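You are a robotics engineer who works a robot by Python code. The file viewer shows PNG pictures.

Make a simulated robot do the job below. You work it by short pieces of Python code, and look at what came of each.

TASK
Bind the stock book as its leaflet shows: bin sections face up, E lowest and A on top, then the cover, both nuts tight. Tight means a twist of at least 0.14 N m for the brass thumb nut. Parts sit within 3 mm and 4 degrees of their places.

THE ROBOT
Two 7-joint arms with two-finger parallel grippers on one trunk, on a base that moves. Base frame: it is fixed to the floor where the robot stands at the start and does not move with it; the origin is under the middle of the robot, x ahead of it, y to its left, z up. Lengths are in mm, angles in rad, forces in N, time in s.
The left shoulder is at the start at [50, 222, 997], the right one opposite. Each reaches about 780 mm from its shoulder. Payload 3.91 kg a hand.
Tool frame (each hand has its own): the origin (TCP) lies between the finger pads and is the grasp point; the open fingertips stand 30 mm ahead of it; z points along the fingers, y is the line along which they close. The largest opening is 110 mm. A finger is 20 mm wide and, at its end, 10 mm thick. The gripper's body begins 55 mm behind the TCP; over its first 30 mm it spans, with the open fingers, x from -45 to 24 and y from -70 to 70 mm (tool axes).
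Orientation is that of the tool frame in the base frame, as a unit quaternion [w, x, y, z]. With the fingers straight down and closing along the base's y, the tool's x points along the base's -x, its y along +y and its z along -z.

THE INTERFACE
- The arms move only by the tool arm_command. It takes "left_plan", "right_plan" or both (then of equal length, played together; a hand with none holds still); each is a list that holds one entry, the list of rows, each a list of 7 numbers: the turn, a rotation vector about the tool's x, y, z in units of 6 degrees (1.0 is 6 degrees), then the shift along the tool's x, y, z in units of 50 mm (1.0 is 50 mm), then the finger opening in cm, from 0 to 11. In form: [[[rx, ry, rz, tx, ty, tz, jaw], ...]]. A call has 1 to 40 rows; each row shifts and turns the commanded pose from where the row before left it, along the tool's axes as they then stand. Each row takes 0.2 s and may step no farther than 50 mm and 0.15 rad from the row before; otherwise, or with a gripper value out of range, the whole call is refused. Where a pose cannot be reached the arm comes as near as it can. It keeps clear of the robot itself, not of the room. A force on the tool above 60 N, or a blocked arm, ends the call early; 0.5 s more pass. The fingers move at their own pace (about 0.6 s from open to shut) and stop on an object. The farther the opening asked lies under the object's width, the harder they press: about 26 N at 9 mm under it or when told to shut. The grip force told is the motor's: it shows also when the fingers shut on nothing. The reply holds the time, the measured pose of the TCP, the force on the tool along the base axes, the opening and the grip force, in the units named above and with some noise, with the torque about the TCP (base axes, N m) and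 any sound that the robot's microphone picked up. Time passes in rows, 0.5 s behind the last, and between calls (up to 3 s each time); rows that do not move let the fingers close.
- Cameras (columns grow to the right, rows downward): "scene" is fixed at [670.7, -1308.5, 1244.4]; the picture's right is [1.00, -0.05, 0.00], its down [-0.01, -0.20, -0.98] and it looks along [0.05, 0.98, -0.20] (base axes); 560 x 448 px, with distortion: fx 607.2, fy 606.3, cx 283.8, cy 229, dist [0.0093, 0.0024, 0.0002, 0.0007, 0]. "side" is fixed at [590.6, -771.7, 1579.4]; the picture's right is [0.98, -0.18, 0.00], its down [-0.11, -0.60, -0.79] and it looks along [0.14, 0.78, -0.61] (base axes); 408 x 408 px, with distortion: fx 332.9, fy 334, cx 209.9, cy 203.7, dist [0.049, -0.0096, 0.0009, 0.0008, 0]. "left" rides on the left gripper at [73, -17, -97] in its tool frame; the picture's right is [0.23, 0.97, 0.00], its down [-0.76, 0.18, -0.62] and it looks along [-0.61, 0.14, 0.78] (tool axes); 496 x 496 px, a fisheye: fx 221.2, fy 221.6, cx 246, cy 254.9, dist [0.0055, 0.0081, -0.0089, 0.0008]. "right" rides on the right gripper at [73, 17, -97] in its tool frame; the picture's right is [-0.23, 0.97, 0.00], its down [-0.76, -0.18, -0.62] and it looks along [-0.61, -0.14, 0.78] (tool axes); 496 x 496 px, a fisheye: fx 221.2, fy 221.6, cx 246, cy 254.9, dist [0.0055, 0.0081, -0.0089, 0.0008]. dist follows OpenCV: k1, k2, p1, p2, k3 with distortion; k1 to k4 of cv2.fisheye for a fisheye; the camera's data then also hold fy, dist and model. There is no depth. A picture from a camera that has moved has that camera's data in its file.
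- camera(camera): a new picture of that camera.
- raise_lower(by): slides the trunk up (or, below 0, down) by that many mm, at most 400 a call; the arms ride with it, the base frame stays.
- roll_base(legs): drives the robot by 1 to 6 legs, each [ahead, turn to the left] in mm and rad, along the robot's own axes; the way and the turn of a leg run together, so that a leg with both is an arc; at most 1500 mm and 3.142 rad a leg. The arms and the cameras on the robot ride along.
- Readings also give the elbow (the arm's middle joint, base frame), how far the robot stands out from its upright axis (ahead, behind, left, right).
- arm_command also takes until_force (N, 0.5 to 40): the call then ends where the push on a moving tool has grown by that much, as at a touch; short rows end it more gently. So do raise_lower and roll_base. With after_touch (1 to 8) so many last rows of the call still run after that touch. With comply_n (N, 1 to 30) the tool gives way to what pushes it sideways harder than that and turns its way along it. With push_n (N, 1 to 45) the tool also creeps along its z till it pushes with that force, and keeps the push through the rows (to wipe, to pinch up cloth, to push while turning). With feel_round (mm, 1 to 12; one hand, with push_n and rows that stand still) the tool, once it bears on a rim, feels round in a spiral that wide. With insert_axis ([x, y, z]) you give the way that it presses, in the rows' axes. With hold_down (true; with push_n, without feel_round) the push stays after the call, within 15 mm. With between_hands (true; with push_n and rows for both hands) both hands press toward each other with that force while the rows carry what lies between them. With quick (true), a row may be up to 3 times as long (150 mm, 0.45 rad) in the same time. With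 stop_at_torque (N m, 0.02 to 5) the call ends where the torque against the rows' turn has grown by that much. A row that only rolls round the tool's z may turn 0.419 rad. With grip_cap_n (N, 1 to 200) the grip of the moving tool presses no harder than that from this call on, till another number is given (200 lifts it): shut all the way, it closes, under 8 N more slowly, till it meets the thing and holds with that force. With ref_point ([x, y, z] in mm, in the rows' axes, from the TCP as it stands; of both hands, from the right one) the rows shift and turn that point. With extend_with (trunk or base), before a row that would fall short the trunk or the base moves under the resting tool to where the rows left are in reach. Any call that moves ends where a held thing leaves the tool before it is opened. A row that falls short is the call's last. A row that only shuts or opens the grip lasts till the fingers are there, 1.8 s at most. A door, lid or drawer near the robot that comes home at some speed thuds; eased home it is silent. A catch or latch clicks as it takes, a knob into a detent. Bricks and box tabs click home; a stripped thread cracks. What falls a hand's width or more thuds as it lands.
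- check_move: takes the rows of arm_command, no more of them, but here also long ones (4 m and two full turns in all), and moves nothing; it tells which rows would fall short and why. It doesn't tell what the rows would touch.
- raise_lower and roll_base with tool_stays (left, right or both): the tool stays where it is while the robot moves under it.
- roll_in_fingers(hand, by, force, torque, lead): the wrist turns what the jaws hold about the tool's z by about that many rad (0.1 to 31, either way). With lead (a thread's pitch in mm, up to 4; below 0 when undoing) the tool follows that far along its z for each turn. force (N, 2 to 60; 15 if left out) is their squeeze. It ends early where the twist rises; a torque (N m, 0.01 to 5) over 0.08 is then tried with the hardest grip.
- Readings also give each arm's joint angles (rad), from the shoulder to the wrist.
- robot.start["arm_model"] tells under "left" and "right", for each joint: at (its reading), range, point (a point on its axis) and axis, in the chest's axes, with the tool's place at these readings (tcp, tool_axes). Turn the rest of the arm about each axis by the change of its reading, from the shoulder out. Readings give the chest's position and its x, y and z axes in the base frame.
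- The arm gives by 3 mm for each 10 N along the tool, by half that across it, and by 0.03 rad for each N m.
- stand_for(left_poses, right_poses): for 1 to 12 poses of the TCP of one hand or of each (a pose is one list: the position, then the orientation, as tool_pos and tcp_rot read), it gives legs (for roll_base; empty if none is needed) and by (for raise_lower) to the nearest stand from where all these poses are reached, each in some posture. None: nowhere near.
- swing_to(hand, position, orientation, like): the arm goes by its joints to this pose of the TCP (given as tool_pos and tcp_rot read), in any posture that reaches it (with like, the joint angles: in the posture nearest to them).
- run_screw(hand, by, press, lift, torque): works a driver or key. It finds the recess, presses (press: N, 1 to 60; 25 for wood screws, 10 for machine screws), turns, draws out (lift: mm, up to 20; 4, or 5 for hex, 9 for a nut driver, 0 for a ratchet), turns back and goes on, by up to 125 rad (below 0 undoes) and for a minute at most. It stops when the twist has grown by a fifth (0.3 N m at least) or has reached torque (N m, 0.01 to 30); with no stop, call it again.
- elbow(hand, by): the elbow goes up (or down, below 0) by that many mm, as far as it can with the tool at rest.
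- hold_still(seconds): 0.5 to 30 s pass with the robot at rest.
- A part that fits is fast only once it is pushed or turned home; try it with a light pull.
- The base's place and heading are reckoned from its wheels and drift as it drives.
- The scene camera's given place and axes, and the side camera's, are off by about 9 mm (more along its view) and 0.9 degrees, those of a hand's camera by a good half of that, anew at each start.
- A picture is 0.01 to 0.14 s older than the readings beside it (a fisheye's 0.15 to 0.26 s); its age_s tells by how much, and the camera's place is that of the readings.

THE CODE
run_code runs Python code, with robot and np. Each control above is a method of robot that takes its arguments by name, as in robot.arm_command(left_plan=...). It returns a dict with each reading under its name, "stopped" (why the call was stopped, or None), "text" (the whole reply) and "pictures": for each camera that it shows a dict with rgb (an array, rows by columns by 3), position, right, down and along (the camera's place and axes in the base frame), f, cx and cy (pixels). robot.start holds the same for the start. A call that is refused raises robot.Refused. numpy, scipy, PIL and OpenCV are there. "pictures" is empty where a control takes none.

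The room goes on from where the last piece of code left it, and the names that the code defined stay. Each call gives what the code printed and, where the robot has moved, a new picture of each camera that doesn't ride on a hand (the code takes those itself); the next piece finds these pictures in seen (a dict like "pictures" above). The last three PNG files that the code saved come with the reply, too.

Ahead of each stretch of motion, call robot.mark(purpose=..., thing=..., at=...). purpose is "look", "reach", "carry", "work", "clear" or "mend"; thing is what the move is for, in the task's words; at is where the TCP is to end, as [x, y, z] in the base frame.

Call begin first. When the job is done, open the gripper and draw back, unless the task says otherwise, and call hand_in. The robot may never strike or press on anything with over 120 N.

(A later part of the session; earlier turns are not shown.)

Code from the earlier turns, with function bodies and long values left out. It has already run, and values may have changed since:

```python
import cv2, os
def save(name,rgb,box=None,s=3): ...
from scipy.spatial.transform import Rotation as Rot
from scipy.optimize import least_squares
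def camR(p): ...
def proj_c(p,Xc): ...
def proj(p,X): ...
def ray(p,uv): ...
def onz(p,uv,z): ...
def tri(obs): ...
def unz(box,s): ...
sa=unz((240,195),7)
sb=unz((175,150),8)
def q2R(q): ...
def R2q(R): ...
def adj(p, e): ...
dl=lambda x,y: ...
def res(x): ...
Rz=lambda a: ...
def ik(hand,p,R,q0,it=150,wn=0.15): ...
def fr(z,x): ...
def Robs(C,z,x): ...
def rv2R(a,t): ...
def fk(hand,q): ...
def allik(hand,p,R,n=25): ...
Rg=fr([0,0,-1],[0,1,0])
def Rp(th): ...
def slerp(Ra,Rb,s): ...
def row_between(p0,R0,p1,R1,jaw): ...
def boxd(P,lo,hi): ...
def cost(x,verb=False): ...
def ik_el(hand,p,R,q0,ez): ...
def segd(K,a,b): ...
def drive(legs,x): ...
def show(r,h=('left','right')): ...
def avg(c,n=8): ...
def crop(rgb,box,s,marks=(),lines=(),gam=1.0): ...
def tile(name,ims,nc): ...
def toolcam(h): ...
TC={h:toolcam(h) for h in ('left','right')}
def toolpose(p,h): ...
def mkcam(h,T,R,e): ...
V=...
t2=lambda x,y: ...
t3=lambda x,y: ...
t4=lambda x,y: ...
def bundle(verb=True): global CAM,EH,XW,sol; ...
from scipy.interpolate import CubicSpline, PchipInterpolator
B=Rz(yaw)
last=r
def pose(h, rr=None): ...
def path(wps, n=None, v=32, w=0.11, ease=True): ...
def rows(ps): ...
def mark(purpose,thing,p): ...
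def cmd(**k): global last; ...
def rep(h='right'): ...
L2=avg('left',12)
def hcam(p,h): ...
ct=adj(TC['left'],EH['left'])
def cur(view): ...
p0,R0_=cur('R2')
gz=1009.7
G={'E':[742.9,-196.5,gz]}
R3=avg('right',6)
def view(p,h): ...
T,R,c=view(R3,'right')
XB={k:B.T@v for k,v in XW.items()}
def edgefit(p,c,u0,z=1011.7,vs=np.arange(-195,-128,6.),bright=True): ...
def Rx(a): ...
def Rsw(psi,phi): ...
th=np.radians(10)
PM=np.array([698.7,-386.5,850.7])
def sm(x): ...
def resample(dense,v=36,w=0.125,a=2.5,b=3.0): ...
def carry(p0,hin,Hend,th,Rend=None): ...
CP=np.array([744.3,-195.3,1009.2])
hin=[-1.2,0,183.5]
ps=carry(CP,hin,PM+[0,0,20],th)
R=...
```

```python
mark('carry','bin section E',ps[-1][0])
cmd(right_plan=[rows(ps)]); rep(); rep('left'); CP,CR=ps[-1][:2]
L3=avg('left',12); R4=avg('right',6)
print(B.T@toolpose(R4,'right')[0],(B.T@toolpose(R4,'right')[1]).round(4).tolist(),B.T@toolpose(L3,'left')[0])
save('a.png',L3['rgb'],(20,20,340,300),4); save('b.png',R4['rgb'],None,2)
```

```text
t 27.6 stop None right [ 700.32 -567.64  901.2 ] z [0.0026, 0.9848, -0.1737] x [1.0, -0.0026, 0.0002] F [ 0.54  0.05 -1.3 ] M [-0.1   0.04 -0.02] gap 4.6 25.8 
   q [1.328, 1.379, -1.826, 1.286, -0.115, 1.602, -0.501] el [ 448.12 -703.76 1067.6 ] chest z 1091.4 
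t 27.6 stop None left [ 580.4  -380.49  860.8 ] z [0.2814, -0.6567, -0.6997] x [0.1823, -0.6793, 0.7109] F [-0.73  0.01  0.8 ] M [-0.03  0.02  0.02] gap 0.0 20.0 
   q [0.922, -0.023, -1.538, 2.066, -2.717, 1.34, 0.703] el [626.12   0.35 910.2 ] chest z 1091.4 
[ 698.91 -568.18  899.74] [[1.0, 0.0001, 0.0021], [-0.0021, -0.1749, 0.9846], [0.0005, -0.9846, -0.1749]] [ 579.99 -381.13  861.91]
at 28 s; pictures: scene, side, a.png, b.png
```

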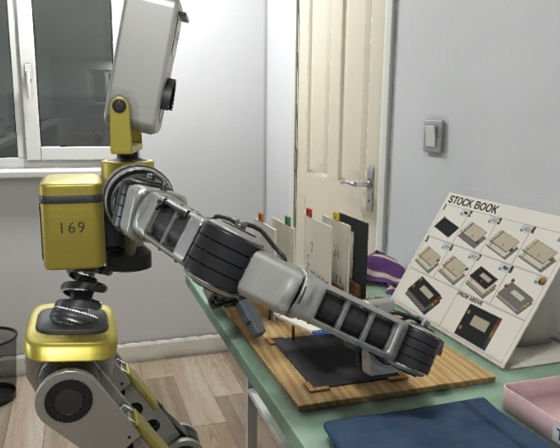

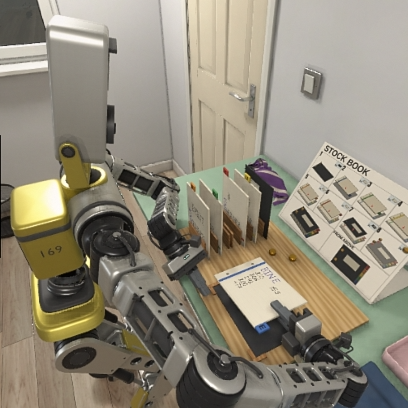

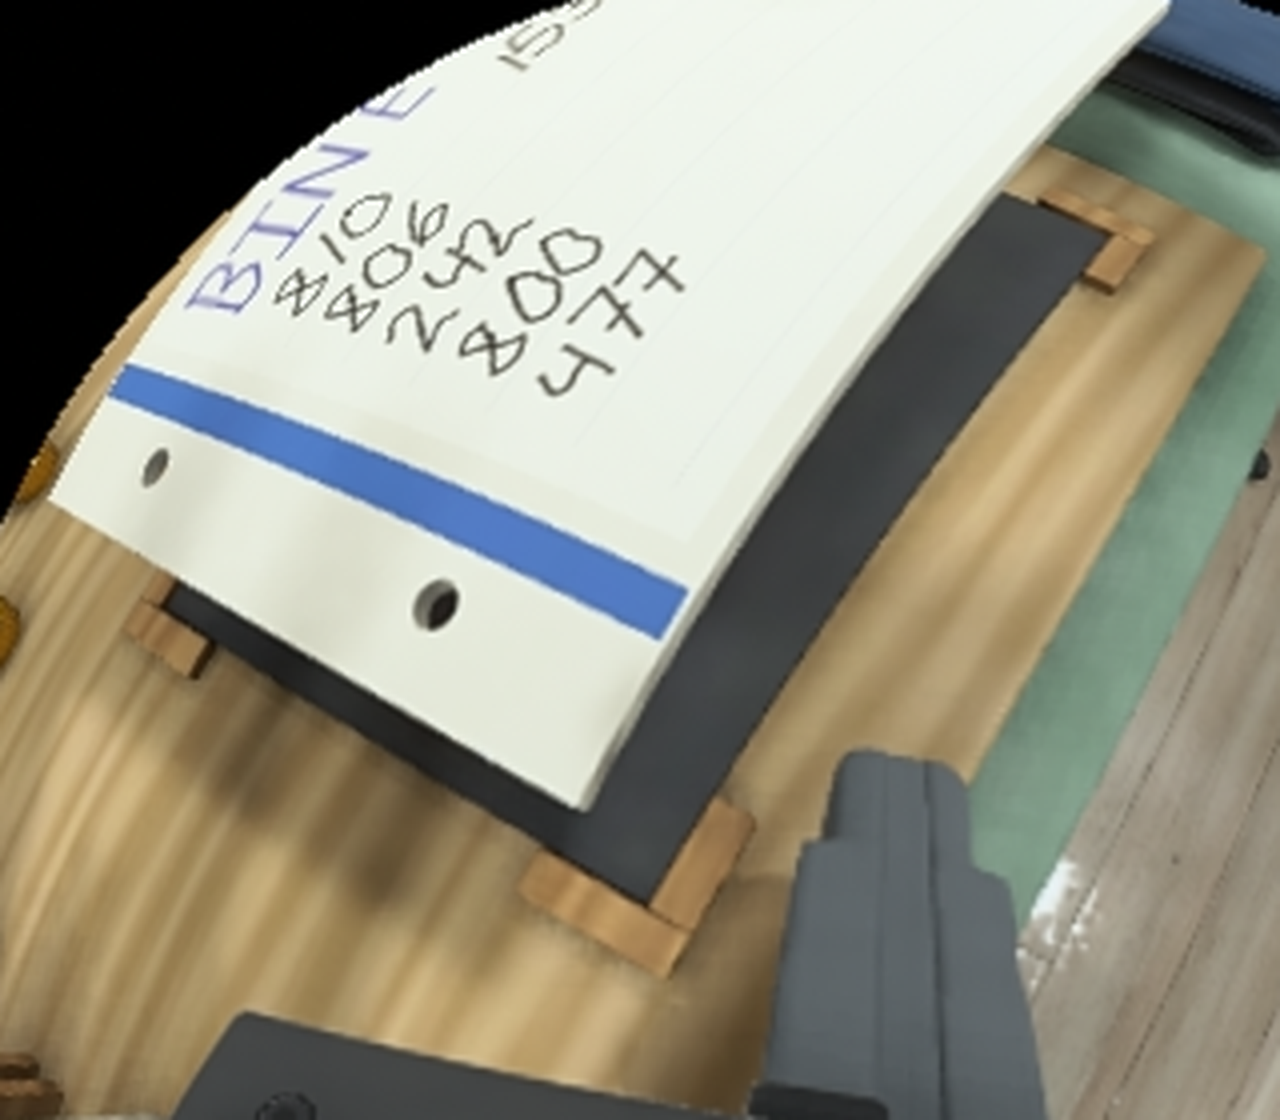

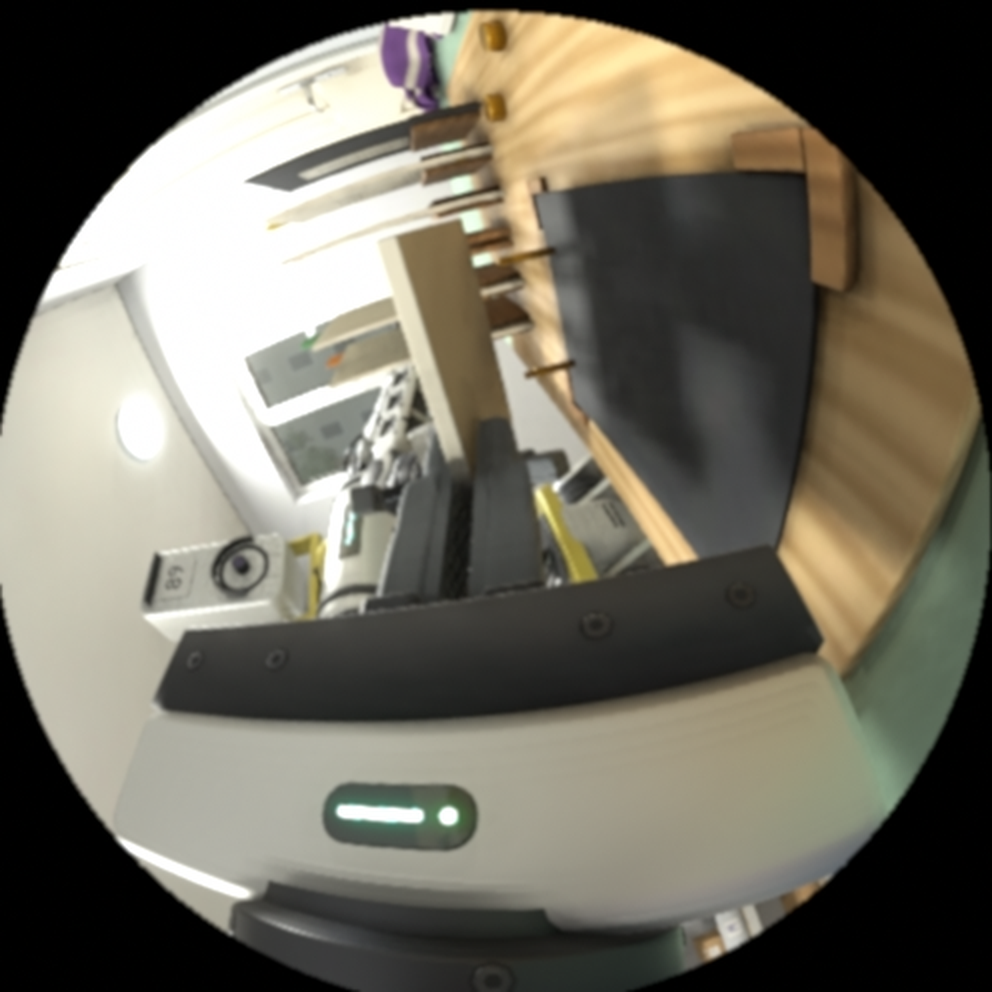

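```python
from scipy.ndimage import map_coordinates, gaussian_filter
CL0=mkcam('left',B.T@V['L2'][1],B.T@V['L2'][2],EH['left'])
c=dict(CAM['L2']); c['position']=B.T@c['position']
for k in ('right','down','along'): c[k]=B.T@c[k]
CL0=c
def hpass(p): 
    g=np.log(p['f32'].mean(2)+8); return (gaussian_filter(g,0.7)-gaussian_filter(g,3.5)).astype(np.float32)
REFP=[(622,-360,815),(616,-380,815),(640,-364,815),(778,-364,815),(616,-596,815),(580,-633,811),(590,-480,811),(700,-320,811),(760,-320,811),(849,-334,818),(580,-520,811)]
REFX=[np.array(x,float) for x in REFP]+[onz(CL0,np.array(uv)/2.4,z) for uv,z in [((1020,470),0),((860,340),0),((1090,435),200),((1100,820),400),((1080,860),0),((860,600),0),((930,290),150),((835,135),805)]]
H2=hpass(L2)
def register(p,verb=False):
    Hn=hpass(p); Xs=[];U=[]
    for X in REFX:
        uv=proj(CL0,X)[0]; x,y=np.round(uv).astype(int); w=10
        if min(x,y)<w+5: continue
        t=H2[y-w:y+w+1,x-w:x+w+1]; m=cv2.matchTemplate(Hn[y-w-4:y+w+5,x-w-4:x+w+5],t,cv2.TM_CCOEFF_NORMED)
        j,i=np.unravel_index(m.argmax(),m.shape)
        if m.max()<0.85 or not(0<i<8 and 0<j<8): continue
        yy,xx=np.mgrid[y-w:y+w+1,x-w:x+w+1]
        s=least_squares(lambda d:(map_coordinates(Hn,[yy+d[1],xx+d[0]],order=3,prefilter=False)*d[2]-map_coordinates(H2,[yy,xx],order=3,prefilter=False)).ravel(),[i-4+.01,j-4+.01,1.],diff_step=None,x_scale=[1,1,1],jac=lambda d:np.stack([(map_coordinates(Hn,[yy+d[1],xx+d[0]+.1],order=3,prefilter=False)-map_coordinates(Hn,[yy+d[1],xx+d[0]-.1],order=3,prefilter=False)).ravel()*5*d[2],(map_coordinates(Hn,[yy+d[1]+.1,xx+d[0]],order=3,prefilter=False)-map_coordinates(Hn,[yy+d[1]-.1,xx+d[0]],order=3,prefilter=False)).ravel()*5*d[2],map_coordinates(Hn,[yy+d[1],xx+d[0]],order=3,prefilter=False).ravel()],1))
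        Xs.append(X);U.append(uv+s.x[:2])
        if verb: print(X,m.max().round(2),s.x)
    Xs=np.array(Xs);U=np.array(U)
    s=least_squares(lambda e:np.r_[((proj(adj(CL0,e),Xs)-U)/0.12).ravel(),e/[1,1,1,.004,.004,.004]],np.zeros(6),loss='soft_l1',x_scale=[1,1,1,.004,.004,.004])
    print('reg',len(Xs),s.x*[1,1,1,1e3,1e3,1e3],np.std(s.fun[:-6])*.12)
    return adj(CL0,s.x)
c3=register(L3,True)
tile('a.png',[crop(L3['rgb'],(45,122,75,152),20),crop(L3['rgb'],(114,156,144,186),20),crop(L2['rgb'],(62,140,102,180),15),crop(L2['rgb'],(128,174,168,214),15)],2)
```

```text
[ 622. -360.  815.] 0.95 [-0.38  0.17  0.98]
[ 616. -380.  815.] 0.97 [-0.79  0.71  1.01]
[ 640. -364.  815.] 0.96 [-0.62  0.04  0.97]
[ 778. -364.  815.] 0.87 [-0.66  0.08  0.74]
[ 616. -596.  815.] 0.96 [-0.15 -0.03  0.96]
[ 580. -633.  811.] 0.89 [ 0.24 -0.26  0.63]
[ 590. -480.  811.] 0.99 [-0.27  0.18  0.97]
[ 700. -320.  811.] 0.99 [-0.47  0.32  1.01]
[ 849. -334.  818.] 0.99 [-0.05  0.1   1.01]
[ 580. -520.  811.] 0.93 [ 0.24 -0.07  0.73]
[ -341.85 -1474.18     0.  ] 1.0 [0.01 0.01 1.  ]
[  276.37 -1467.75     0.  ] 1.0 [-0.03 -0.01  0.99]
[ -443.42 -1609.     200.  ] 1.0 [-0.02 -0.    0.97]
[-486.47 -572.08  400.  ] 1.0 [-0.1   0.01  1.01]
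[-1187.39  -569.31     0.  ] 1.0 [-0.02  0.02  1.01]
[  53.56 -811.58    0.  ] 0.99 [-0.09  0.26  1.  ]
[  181.19 -1657.33   150.  ] 1.0 [ 0.02 -0.01  0.99]
[ 585.06 -742.98  805.  ] 0.98 [-0.08 -0.21  1.05]
reg 18 [ 0.26 -0.27  0.39 -0.26  0.18 -0.17] 0.1596256912205405
at 28 s; pictures: a.png
```

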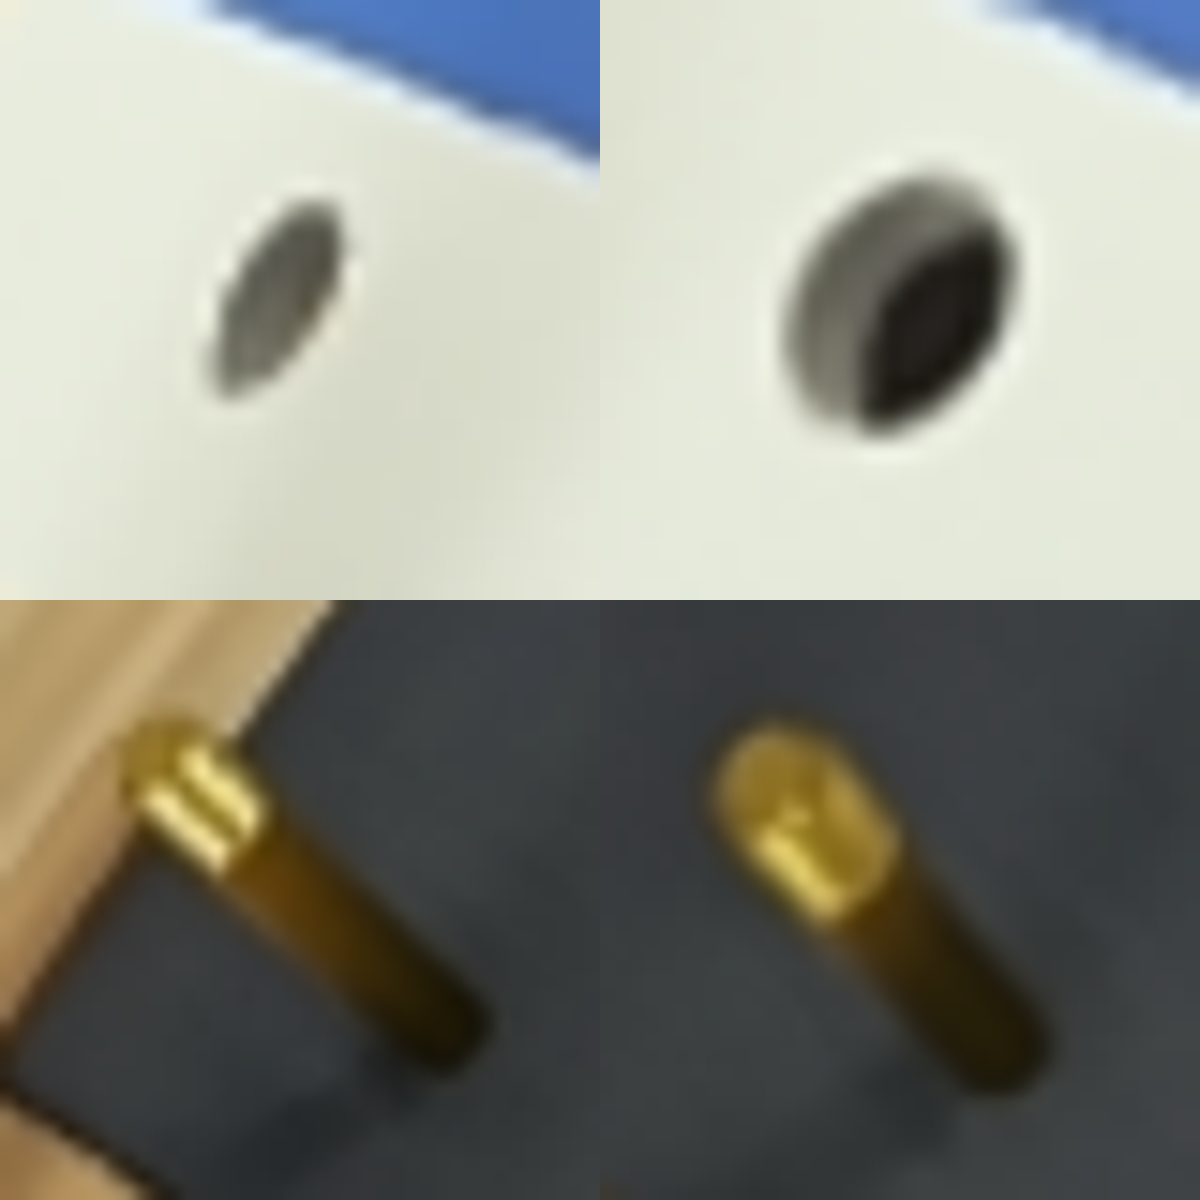

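```python
def findedges(img,c,curve,rng_=2.0,thr=4):
    # curve: Nx3 points and their tangents (Nx3)
    X,Tg=curve; uv=proj(c,X); t=proj(c,X+Tg*0.05)-uv; t/=np.linalg.norm(t,axis=1)[:,None]; n=np.c_[-t[:,1],t[:,0]]
    s=np.arange(-rng_-1,rng_+1.01,0.1); Q=uv[:,None,:]+n[:,None,:]*s[None,:,None]
    I=cv2.remap(img,Q[...,0].astype(np.float32),Q[...,1].astype(np.float32),cv2.INTER_CUBIC)
    from scipy.ndimage import gaussian_filter1d
    g=np.linalg.norm(gaussian_filter1d(I,4,axis=1,order=1),axis=2)*10; g[:,:10]=0; g[:,-10:]=0
    k=g.argmax(1); ok=(g.max(1)>thr)&(k>10)&(k<len(s)-11)&(np.hypot(uv[:,0]-246,uv[:,1]-254.9)<241)
    return uv+n*s[k][:,None],n,ok
def fitedges(img,c,model,x0,sig,rngs=(3,1.5,1.2),pri=None,w=0.2):
    x=np.array(x0,float); pri=np.array(x0,float) if pri is None else np.array(pri,float)
    for rg in rngs:
        Es=[findedges(img,c,cv,rg) for cv in model(x)]
        def f(x): return np.concatenate([(((proj(c,cv[0])-e)*n).sum(1)/w)[ok] for cv,(e,n,ok) in zip(model(x),Es)]+[(x-pri)/sig])
        s=least_squares(f,x,loss='cauchy',x_scale=np.minimum(sig,1)); x=s.x
    r=[((proj(c,cv[0])-e)*n).sum(1)[ok] for cv,(e,n,ok) in zip(model(x),Es)]
    return x,[(len(k),round(float(np.median(k)),2),round(float(np.std(k)),2)) if len(k) else 0 for k in r],np.sqrt(np.diag(np.linalg.inv(s.jac.T@s.jac)))
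def line(a,b,n): a=np.array(a,float); b=np.array(b,float); return np.linspace(a,b,n),np.tile((b-a)/np.linalg.norm(b-a),(n,1))
def arc(cn,r,a0,a1,n):
    a=np.linspace(a0,a1,n); return np.array(cn)+r*np.c_[np.cos(a),np.sin(a),0*a],np.c_[-np.sin(a),np.cos(a),0*a]
def postmodel(x):
    um,vm,ya,zt,rt,rs,zb_,sp,lt=x; out=[]
    for sg_ in (-1,1):
        p=np.array([um+sg_*sp/2*np.cos(ya),vm+sg_*sp/2*np.sin(ya),0]); d=p[:2]-CL0['position'][:2]; a=np.arctan2(d[1],d[0]); nn=np.array([-np.sin(a),np.cos(a),0])
        out+=[arc(p+[0,0,zt],rt,a-1.3,a+1.3,9),arc(p+[0,0,zb_],rs,a+np.pi-1.2,a+np.pi+1.2,7)]
        for s in (-1,1): out+=[line(p+s*rs*nn+[0,0,zb_+2],p+s*rs*nn+[0,0,zt-lt],12),line(p+s*rs*nn+[0,0,zt-lt],p+s*rt*nn+[0,0,zt-.5],5)]
    return out
xp,info,sd_=fitedges(L2['f32'],CL0,postmodel,[698.7,-386.5,0,850.7,2.6,3,814.6,80,8],np.array([2,2,.02,2,1,1,.7,.05,.1]),rngs=(1.5,1,1)); print(xp,xp[2],info,sd_)
def secmodel(x,cover=False):
    u,v,z,ya,pit,rol,r,dh,W,s1,s2=x   # origin: between the holes on the top face
    R=Rz(ya)@Rot.from_rotvec([-pit,0,0]).as_matrix()@Rot.from_rotvec([0,rol,0]).as_matrix(); o_=np.array([u,v,z])
    cs=[arc([-40,0,0],r,0,2*np.pi*15/16,16),arc([40,0,0],r,0,2*np.pi*11/12,12),line([-W/2+3,dh,0],[W/2-3,dh,0],30),line([W/2,dh-2,0],[W/2,-60,0],14)]
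    if cover: cs+=[line([-W/2,dh-2,-s1],[-W/2,-150,-s1],24)]
    else: cs+=[line([-W/2,dh-2,-5],[-W/2,-150,-5],24),line([-W/2+2,-s1,0],[W/2-2,-s1,0],20),line([-W/2+2,-s2,0],[W/2-2,-s2,0],20),line([-W/2,-s1-1,0],[-W/2,-s2+1,0],5)]
    return [(X@R.T+o_,T@R.T) for X,T in cs]
zl=unz((20,20),4)
Z=870
for uv in [(436,604),(155,467),(581,810),(50,498),(662,640),(688,591)]: print(onz(c3,zl(*uv),Z))
```

```text
[ 699.61 -386.75   -0.    848.72    2.86    2.78  813.69   79.99    8.  ] -0.00312691440723226 [(9, 0.16, 0.23), (7, 0.03, 0.09), (12, 0.0, 0.23), (5, -0.2, 0.23), (12, 0.03, 0.34), (5, -0.44, 0.26), (8, -0.04, 0.35), (7, -0.07, 0.07), (11, -0.07, 0.28), (3, 0.78, 0.57), (12, 0.14, 0.36), (5, -0.59, 0.42)] [0.2  0.06 0.   0.3  0.11 0.04 0.31 0.05 0.1 ]
[ 658.53 -387.82  870.  ]
[ 739.15 -387.62  870.  ]
[ 621.56 -372.85  870.  ]
[ 769.05 -372.83  870.  ]
[ 624.94 -397.58  870.  ]
[ 625.95 -405.47  870.  ]
at 28 s; pictures: none, as the robot has not moved
```

```python
SIG=np.array([5,5,5,.03,.03,.02,.5,2,.4,2,2])
xs,info,sd_=fitedges(L3['f32'],c3,secmodel,[698.3,-387.7,871,0,-th*-1,0,3.9,15,148,11,19],SIG,rngs=(4,3,1.5,1.2)); print(xs,xs[3:6],info,sd_)
def ov(p,c,cs,box,s): return crop(p['rgb'],box,s,lines=[proj(c,cv[0]) for cv in cs])
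ov(L3,c3,secmodel(xs),(25,80,235,240),6).save('a.png')
tile('b.png',[ov(L2,CL0,postmodel(xp),(62,140,102,180),16),ov(L2,CL0,postmodel(xp),(128,174,168,214),16)],2)
```

```text
[ 697.64 -387.36  871.04    0.      0.17    0.      3.71   14.96  149.13    9.03   16.91] [0.   0.17 0.  ] [(16, 0.0, 0.12), (12, 0.08, 0.17), (30, -0.0, 0.08), 0, (24, 0.0, 0.1), (19, 0.02, 0.11), (19, 0.01, 0.11), 0] [0.41 0.11 0.43 0.   0.   0.   0.04 0.09 0.39 0.08 0.1 ]
at 28 s; pictures: a.png, b.png
```

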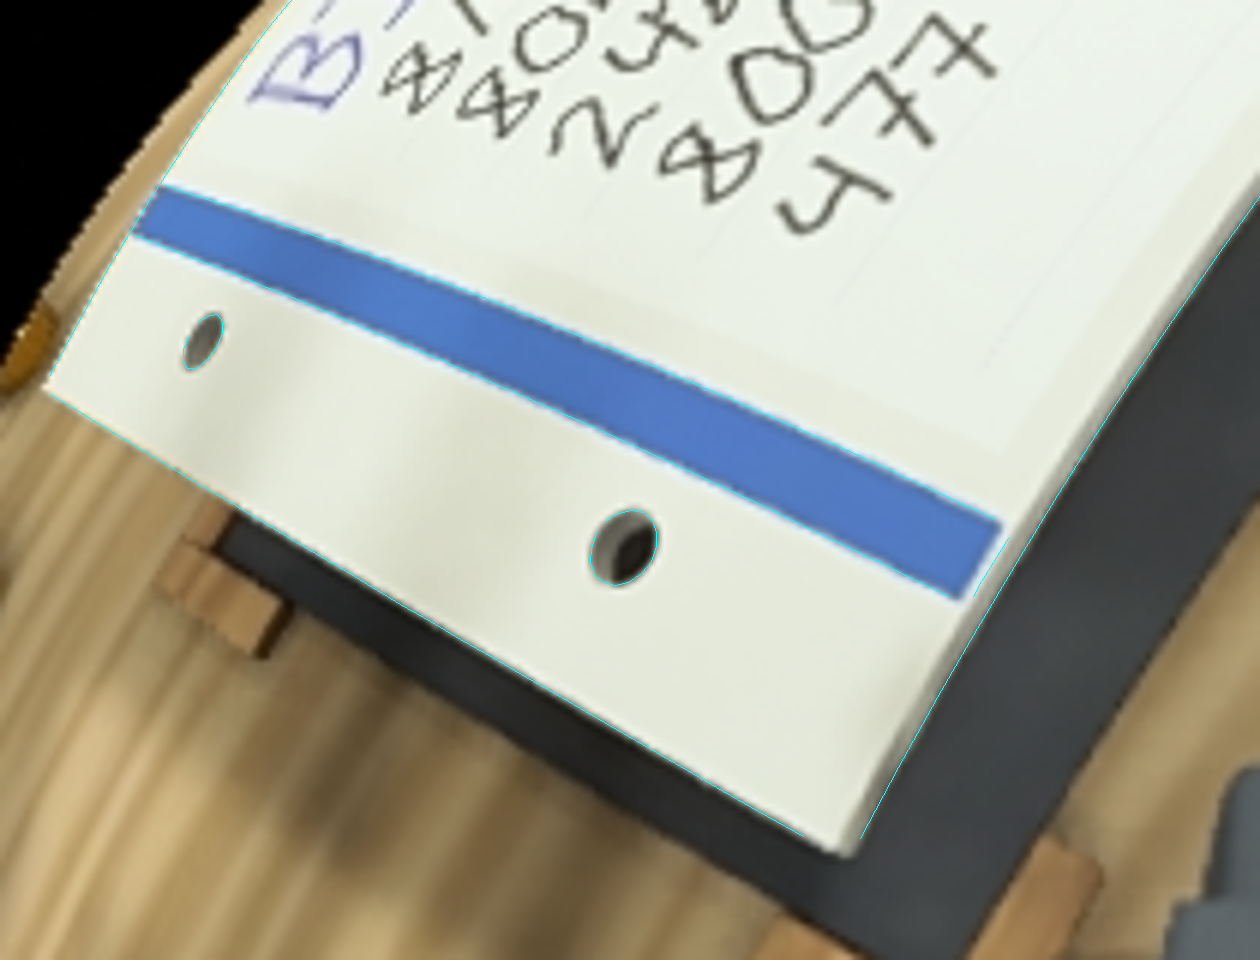

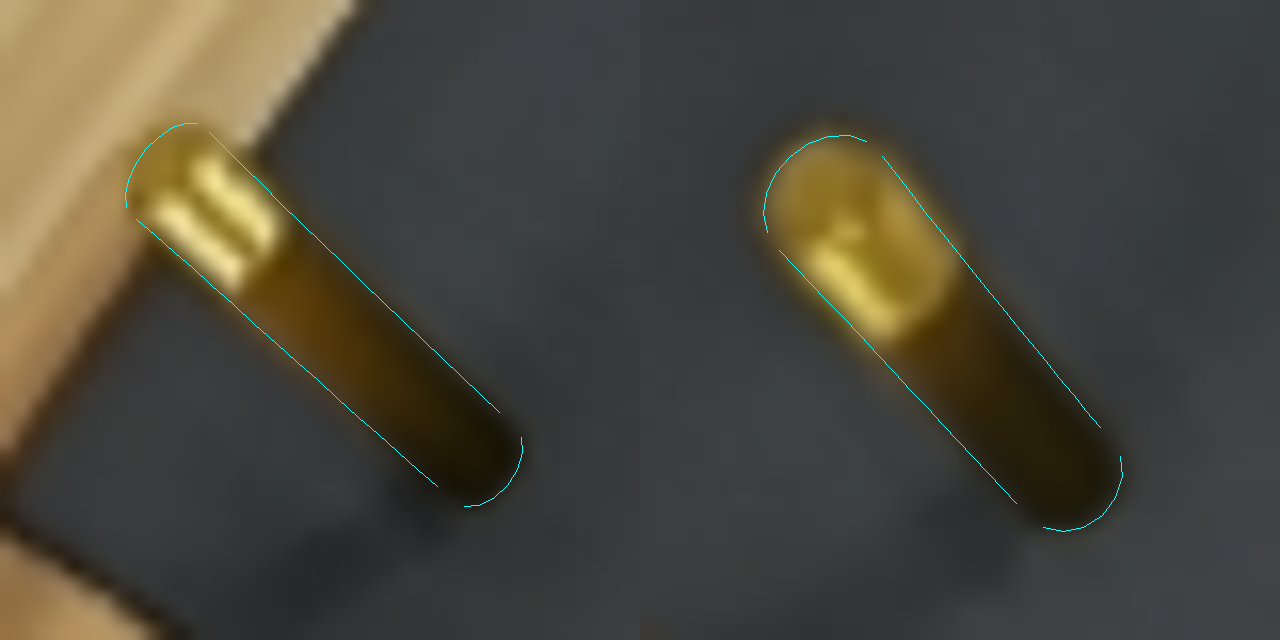

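```python
np.set_printoptions(precision=3)
print(xs,xp)
PT=np.array([699.2,-386.6,849.7]); PYAW=-0.0025
def secR(x): return Rz(x[3])@Rot.from_rotvec([-x[4],0,0]).as_matrix()@Rot.from_rotvec([0,x[5],0]).as_matrix()
def rigid(x,Ht,pit,n,ya=None,rol=0.,jaw=0.):
    # tool rows that take the section from its measured pose x to the hole point Ht
    global CP,CR
    Rt=secR([0,0,0,PYAW if ya is None else ya,pit,rol]); dR=Rt@secR(x).T; H=np.array(x[:3]); ps=[]
    for s in np.linspace(0,1,n+1):
        d=slerp(np.eye(3),dR,s); ps.append((H+(np.array(Ht)-H)*s+d@(CP-H),d@CR,jaw))
    CP,CR=ps[-1][:2]; return rows(ps)
th=np.radians(8)
Ht=PT+[0,0.5,5+3.3]
rw=rigid(xs,Ht,th,4); mark('carry','bin section E',CP)
cmd(right_plan=[rw]); rep()
def meas(x0,cover=False,sig=None,rngs=(3,2,1.5,1.2)):
    global Ln,cn,Rn
    Ln=avg('left',10); cn=register(Ln)
    x,info,sd_=fitedges(Ln['f32'],cn,lambda x:secmodel(x,cover),x0,SIG if sig is None else sig,rngs=rngs); print(x,info); return x
x1=meas(np.r_[Ht,PYAW,th,0,3.8,15,148.5,9,17])
Rn=avg('right',8)
def circ(p,r): return arc(p,r,0,2*np.pi,25)
def holes_ov(x,t=5,box1=None):
    R=secR(x); ims=[]
    for sg_ in (1,-1):
        pp=PT+sg_*40*np.array([1,PYAW,0]); uv=proj(cn,x[:3]+R@[sg_*40,0,0])[0].round().astype(int); box=(uv[0]-14,uv[1]-14,uv[0]+14,uv[1]+14)
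        cs=[(circ([sg_*40,0,0],4)[0]@R.T+x[:3],),(circ([sg_*40,0,-t],4)[0]@R.T+x[:3],),circ(pp,2.9)]
        ims+=[crop(Ln['rgb'],box,14,gam=.8),ov(Ln,cn,cs,box,14)]
    return ims
tile('a.png',holes_ov(x1),2); crop(Rn['rgb'],(190,85,310,225),8).save('b.png')
```

```text
[ 697.643 -387.356  871.039    0.002    0.175    0.004    3.713   14.957  149.135    9.03    16.909] [ 699.614 -386.746   -0.003  848.723    2.857    2.782  813.694   79.995    7.996]
t 28.7 stop None right [ 700.786 -566.111  880.8  ] z [0.0018, 0.9902, -0.1394] x [1.0, -0.0009, 0.0066] F [-0.018  0.632 -0.5  ] M [-0.142 -0.02  -0.02 ] gap 4.6 25.8 
   q [1.262, 1.326, -1.836, 1.216, -0.063, 1.63, -0.579] el [ 461.528 -698.091 1056.9  ] chest z 1091.4 
reg 17 [ 0.507 -0.344 -0.15  -0.662 -0.094 -0.426] 0.1903916038402872
[ 699.206 -388.142  859.227   -0.001    0.147   -0.003    3.725   14.992  149.596    9.056   16.98 ] [(16, 0.01, 0.14), (12, 0.04, 0.16), (30, 0.0, 0.1), (14, -0.0, 0.2), (22, 0.02, 0.12), (20, 0.0, 0.09), (20, -0.0, 0.1), (1, -0.36, 0.0)]
at 29 s; pictures: scene, side, a.png, b.png
```

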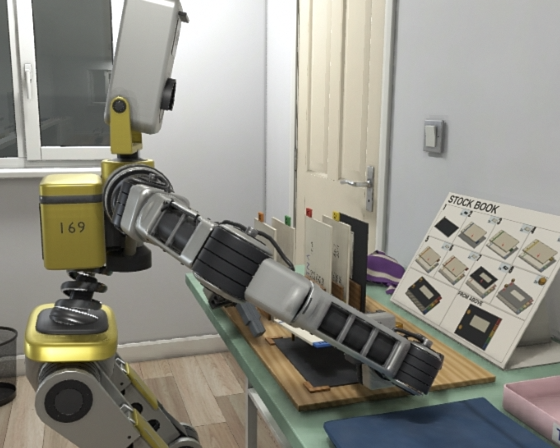

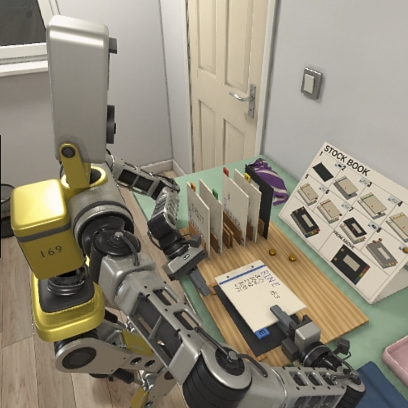

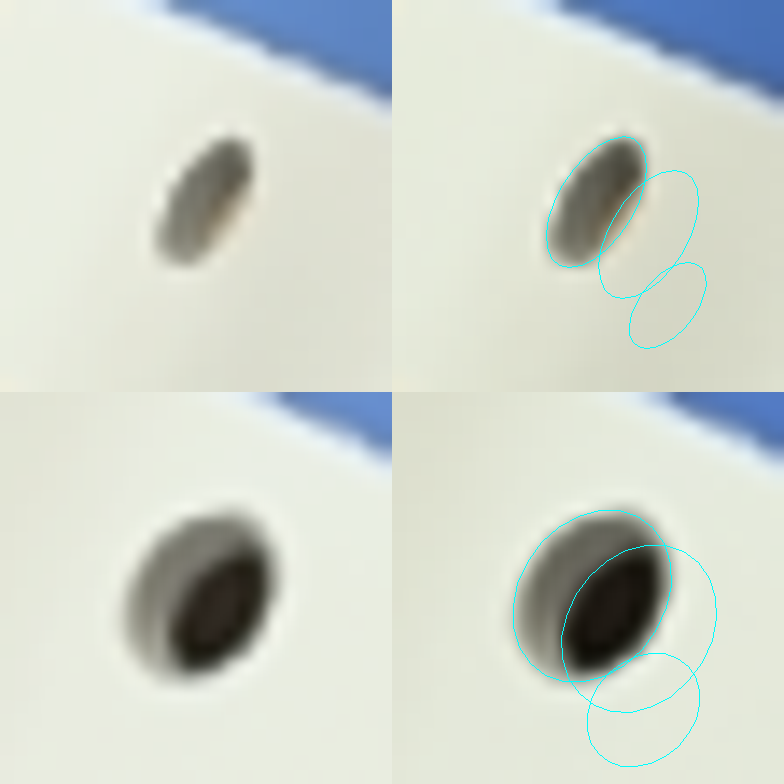

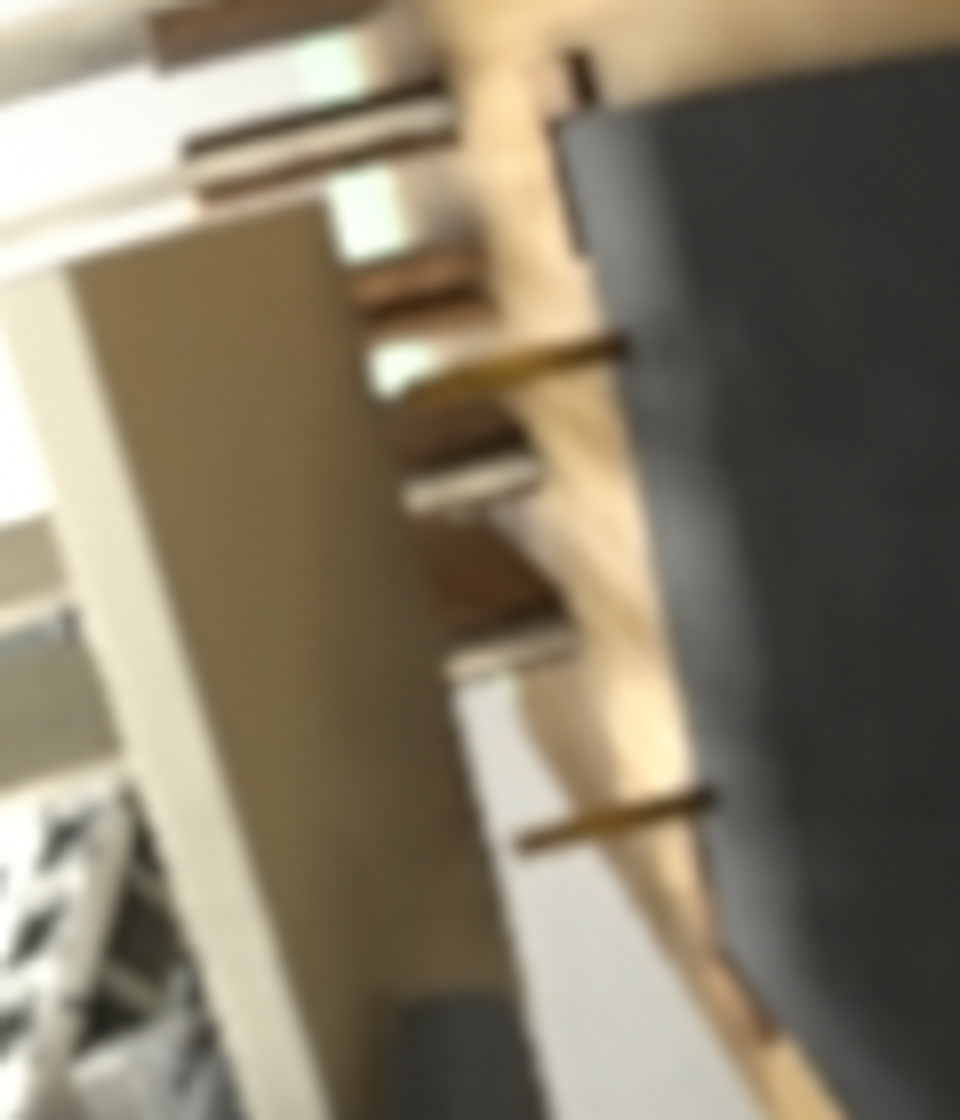

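```python
for p in (R4,Rn):
    T,R=toolpose(p,'right'); T=B.T@T; R=B.T@R; print(T,R[:,2],R[:,0],T+R@[-1.2,-2.5,183.5])
print(CP,CR[:,2],CR[:,0],CP+CR@[-1.2,-2.5,183.5]); p,R=pose('right'); print(p+R@[-1.2,-2.5,183.5])
print(last['text'])
T,R,crn=view(Rn,'right')
bs=[line([621.7,-369.3,814.5],[775.7,-369.3,814.5],20),line([775.7,-369.3,814.5],[775.7,-591.5,814.5],20),line([775.7,-591.5,814.5],[621.7,-591.5,814.5],20),line([659.2,-386.5,814.5],[659.2,-386.5,849.7],2),line([739.2,-386.7,814.5],[739.2,-386.7,849.7],2)]
R_=secR(x1); sec=[(np.array(k)@R_.T+x1[:3],) for k in [np.linspace([-74,15,-5],[74,15,-5],20),np.linspace([74,15,-5],[74,-185,-5],20),np.linspace([74,-185,-5],[0,-185,-5],20)]]
ov(Rn,crn,bs+sec,(170,50,450,290),4.5).save('a.png')
```

```text
[ 698.912 -568.179  899.74 ] [ 0.002  0.985 -0.175] [ 1.    -0.002  0.   ] [ 698.1   -387.067  870.114]
[ 699.014 -567.013  881.547] [ 0.001  0.99  -0.138] [ 1.    -0.     0.005] [ 697.945 -384.914  858.774]
[ 700.693 -566.961  883.187] [ 0.004  0.99  -0.139] [ 1.    -0.004  0.003] [ 700.254 -384.889  860.17 ]
[ 699.909 -384.053  857.695]
clock: 28.7
left_tool_pos: [665.6, -196.6, 860.8]
left_tcp_rot: [0.146, 0.815, -0.431, 0.359]
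left_force: [-0.3, 0.1, 0.1]
left_moment: [0.0, -0.04, 0.01]
left_finger_gap: 0.0
left_finger_force: 20.6
left_joint angles: [0.922, -0.023, -1.538, 2.066, -2.717, 1.34, 0.703]
left_elbow: [599.3, 181.3, 910.2]
right_tool_pos: [834.5, -339.4, 880.8]
right_tcp_rot: [-0.649, 0.746, 0.112, -0.093]
right_force: [-0.2, 0.6, -0.5]
right_moment: [-0.13, -0.06, -0.02]
right_finger_gap: 4.6
right_finger_force: 25.8
right_joint angles: [1.262, 1.326, -1.836, 1.216, -0.063, 1.63, -0.579]
right_elbow: [643.6, -534.9, 1056.9]
right joints allow a turn about the tool's z of: [3.665, -2.443]
trunk travel left (down, up): [-331.0, 151.0]
robot x, y, heading: [374.3, -85.7, 0.273]
stands out: [475.0, 293.0, 293.0, 600.0]
chest position: [377.2, -82.8, 1091.4]
chest axes: [[0.9629, 0.2698, -0.0002], [-0.2698, 0.9629, 0.0001], [0.0002, -0.0001, 1.0]]
at 29 s; pictures: a.png
```

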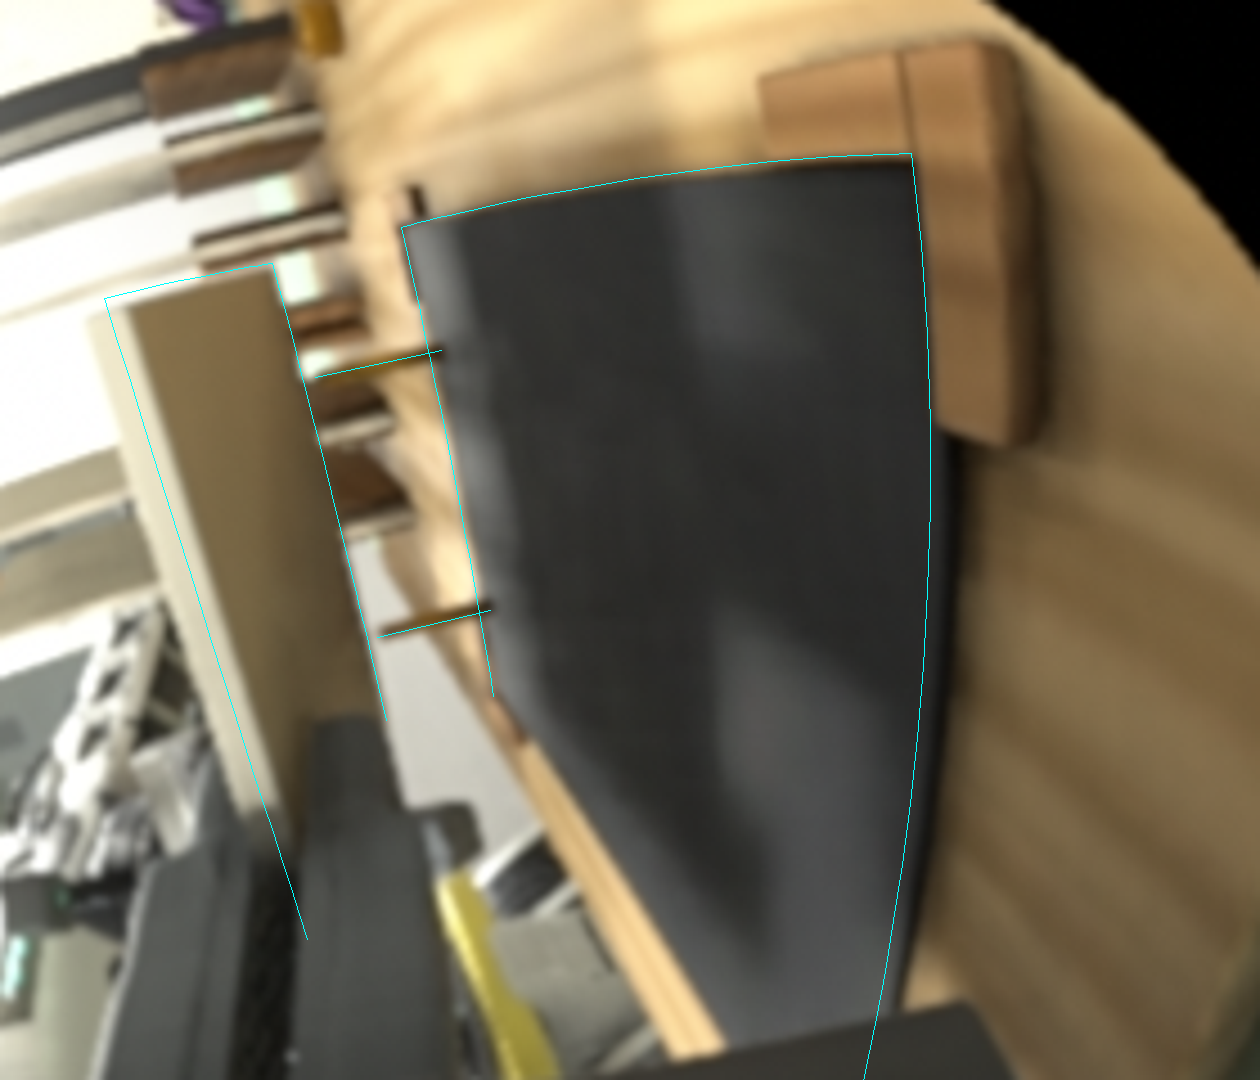

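```python
def fitcam(p,c,cs,rngs=(5,3,1.5),pri=(2,2,2,.004,.004,.004)):
    e=np.zeros(6); img=p['f32']
    for rg in rngs:
        Es=[findedges(img,adj(c,e),cv,rg) for cv in cs]
        f=lambda e: np.concatenate([(((proj(adj(c,e),cv[0])-q)*n).sum(1)/.25)[ok] for cv,(q,n,ok) in zip(cs,Es)]+[e/pri])
        e=least_squares(f,e,loss='cauchy',x_scale=pri).x
    c2=adj(c,e); print([(int(ok.sum()),round(float(np.median(((proj(c2,cv[0])-q)*n).sum(1)[ok])),2)) for cv,(q,n,ok) in zip(cs,Es)])
    return c2
cs=[line([775.7,-400,814.5],[775.7,-565,814.5],25),line([750,-591.5,811.5],[690,-591.5,811.5],25),line([621.7,-400,814.5],[621.7,-560,814.5],20),line([650,-369.3,814.5],[750,-369.3,814.5],20),line([783,-599,815.5],[755,-599,815.5],2)][:4]
ims=[]
for p in (R4,Rn):
    T,R=toolpose(p,'right'); c=mkcam('right',B.T@T,B.T@R,EH['right']); c2=fitcam(p,c,cs); print(c['position'],c2['position'],c2['position']-c['position'],Rot.from_matrix(camR(c2).T@camR(c)).as_rotvec())
    ims.append(ov(p,c2,cs,(250,50,450,290),3))
    ims.append(crop(p['rgb'],(175,100,265,208),6.6))
tile('a.png',ims,2)
tile('b.png',[ov(L3,c3,secmodel(xs),(90,140,200,235),7),ov(Ln,cn,secmodel(x1),(90,140,200,235),7)],2)
```

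```text
[(25, 0.01), (24, 0.01), (18, 0.04), (19, 0.01)]
[ 770.204 -667.694  895.306] [ 772.495 -665.714  896.896] [2.292 1.98  1.59 ] [-0.001  0.005  0.01 ]
[(25, -0.0), (24, 0.0), (17, 0.08), (19, 0.06)]
[ 770.534 -666.15   873.669] [ 772.96  -667.579  877.334] [ 2.426 -1.43   3.664] [-0.01   0.006  0.006]
at 29 s; pictures: a.png, b.png
```

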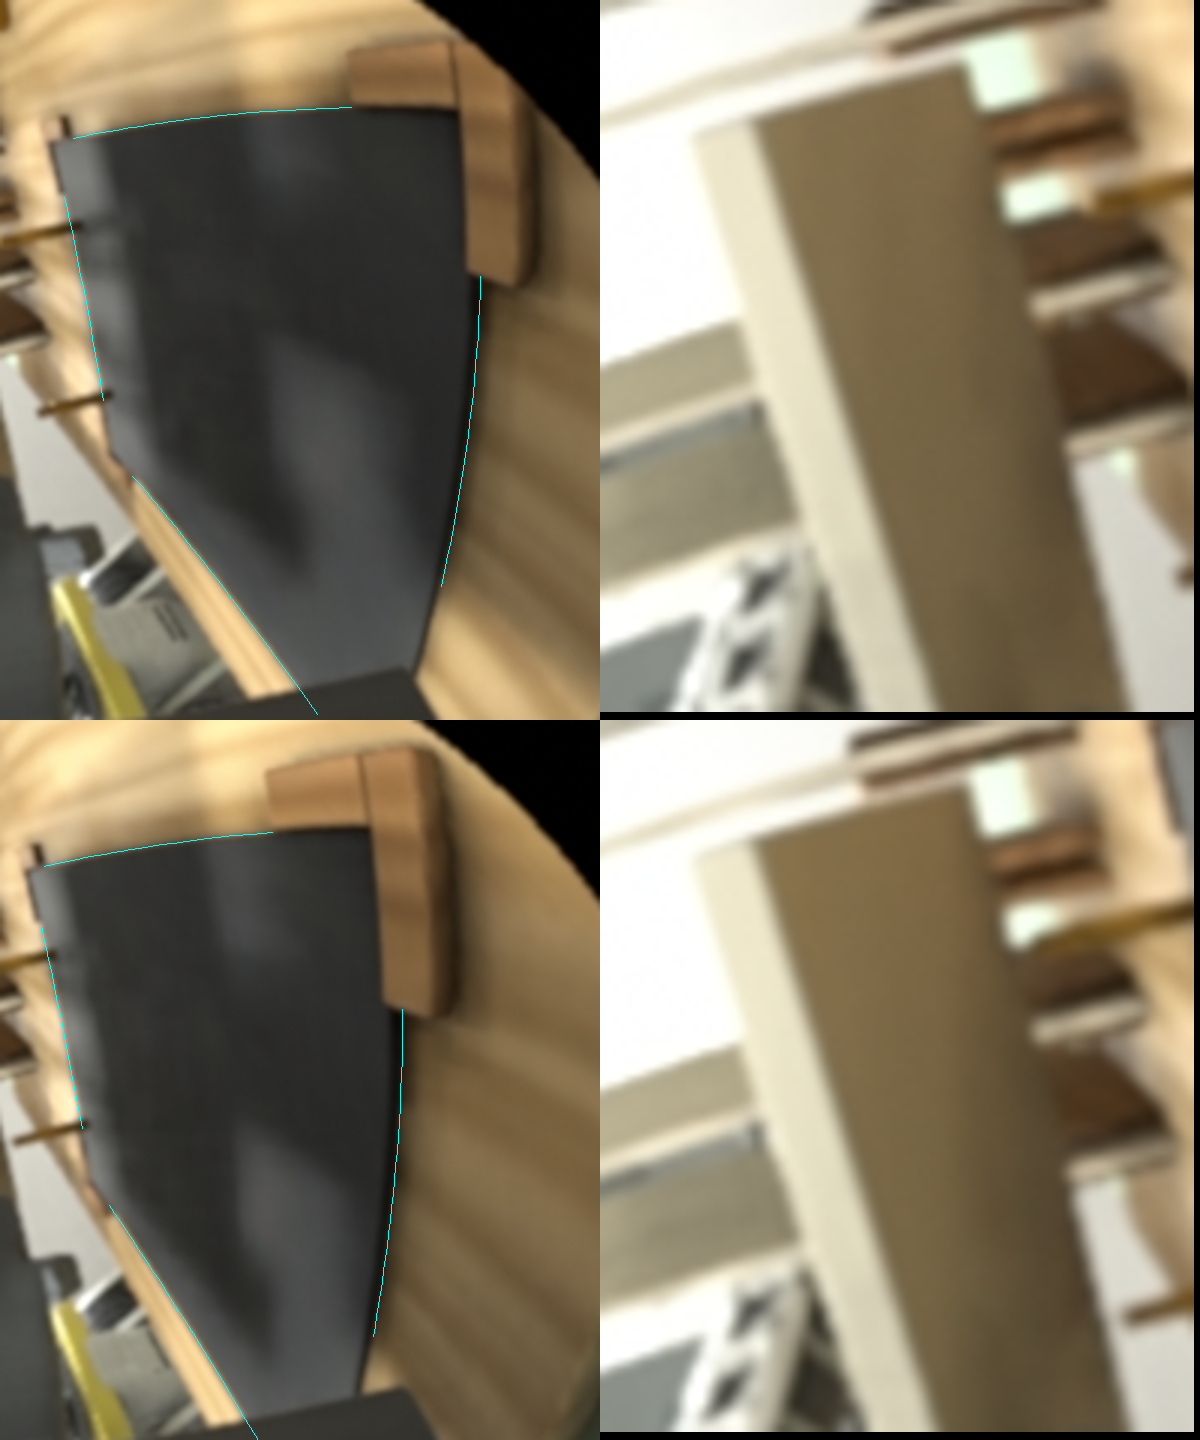

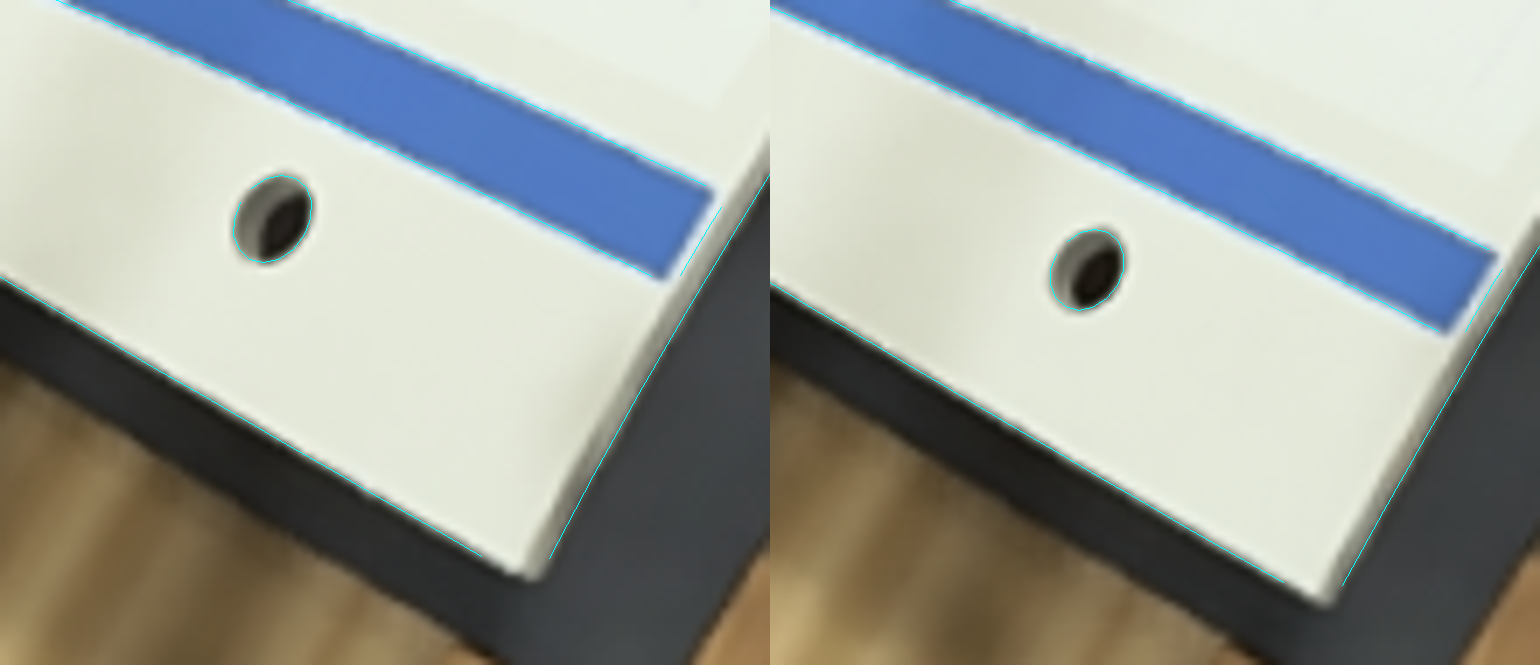

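```python
def shift(d,n=1,jaw=0.):
    global CP
    d=np.array(d,float); CP=CP+d; return [[0.,0.,0.]+[float(k) for k in CR.T@d/50/n]+[float(jaw)]]*n
rw=shift([0,2.0,-2.8],2); mark('carry','bin section E',CP)
cmd(right_plan=[rw]); rep()
x2=meas(np.r_[x1[:3]+[0,2,-2.8],x1[3:]])
Rn=avg('right',8)
tile('a.png',holes_ov(x2),2); crop(Rn['rgb'],(190,85,310,225),8).save('b.png')
```

```text
t 29.6 stop None right [ 699.991 -565.976  879.1  ] z [0.0008, 0.9904, -0.1381] x [1.0, 0.0004, 0.0081] F [ 0.116  0.383 -1.7  ] M [-0.102  0.041 -0.02 ] gap 4.6 26.2 
   q [1.257, 1.323, -1.838, 1.216, -0.063, 1.623, -0.583] el [ 461.033 -696.27  1056.8  ] chest z 1091.4 
reg 17 [ 0.489 -0.282 -0.12  -0.765 -0.128 -0.535] 0.8204411517164318
[ 699.937 -385.647  855.334   -0.002    0.138   -0.006    3.722   15.074  149.556    9.03    16.899] [(16, -0.08, 0.13), (11, 0.1, 0.1), (30, -0.0, 0.11), (14, 0.04, 0.25), (22, -0.0, 0.24), (20, 0.0, 0.17), (20, 0.01, 0.07), (3, -0.5, 0.09)]
at 30 s; pictures: scene, side, a.png, b.png
```

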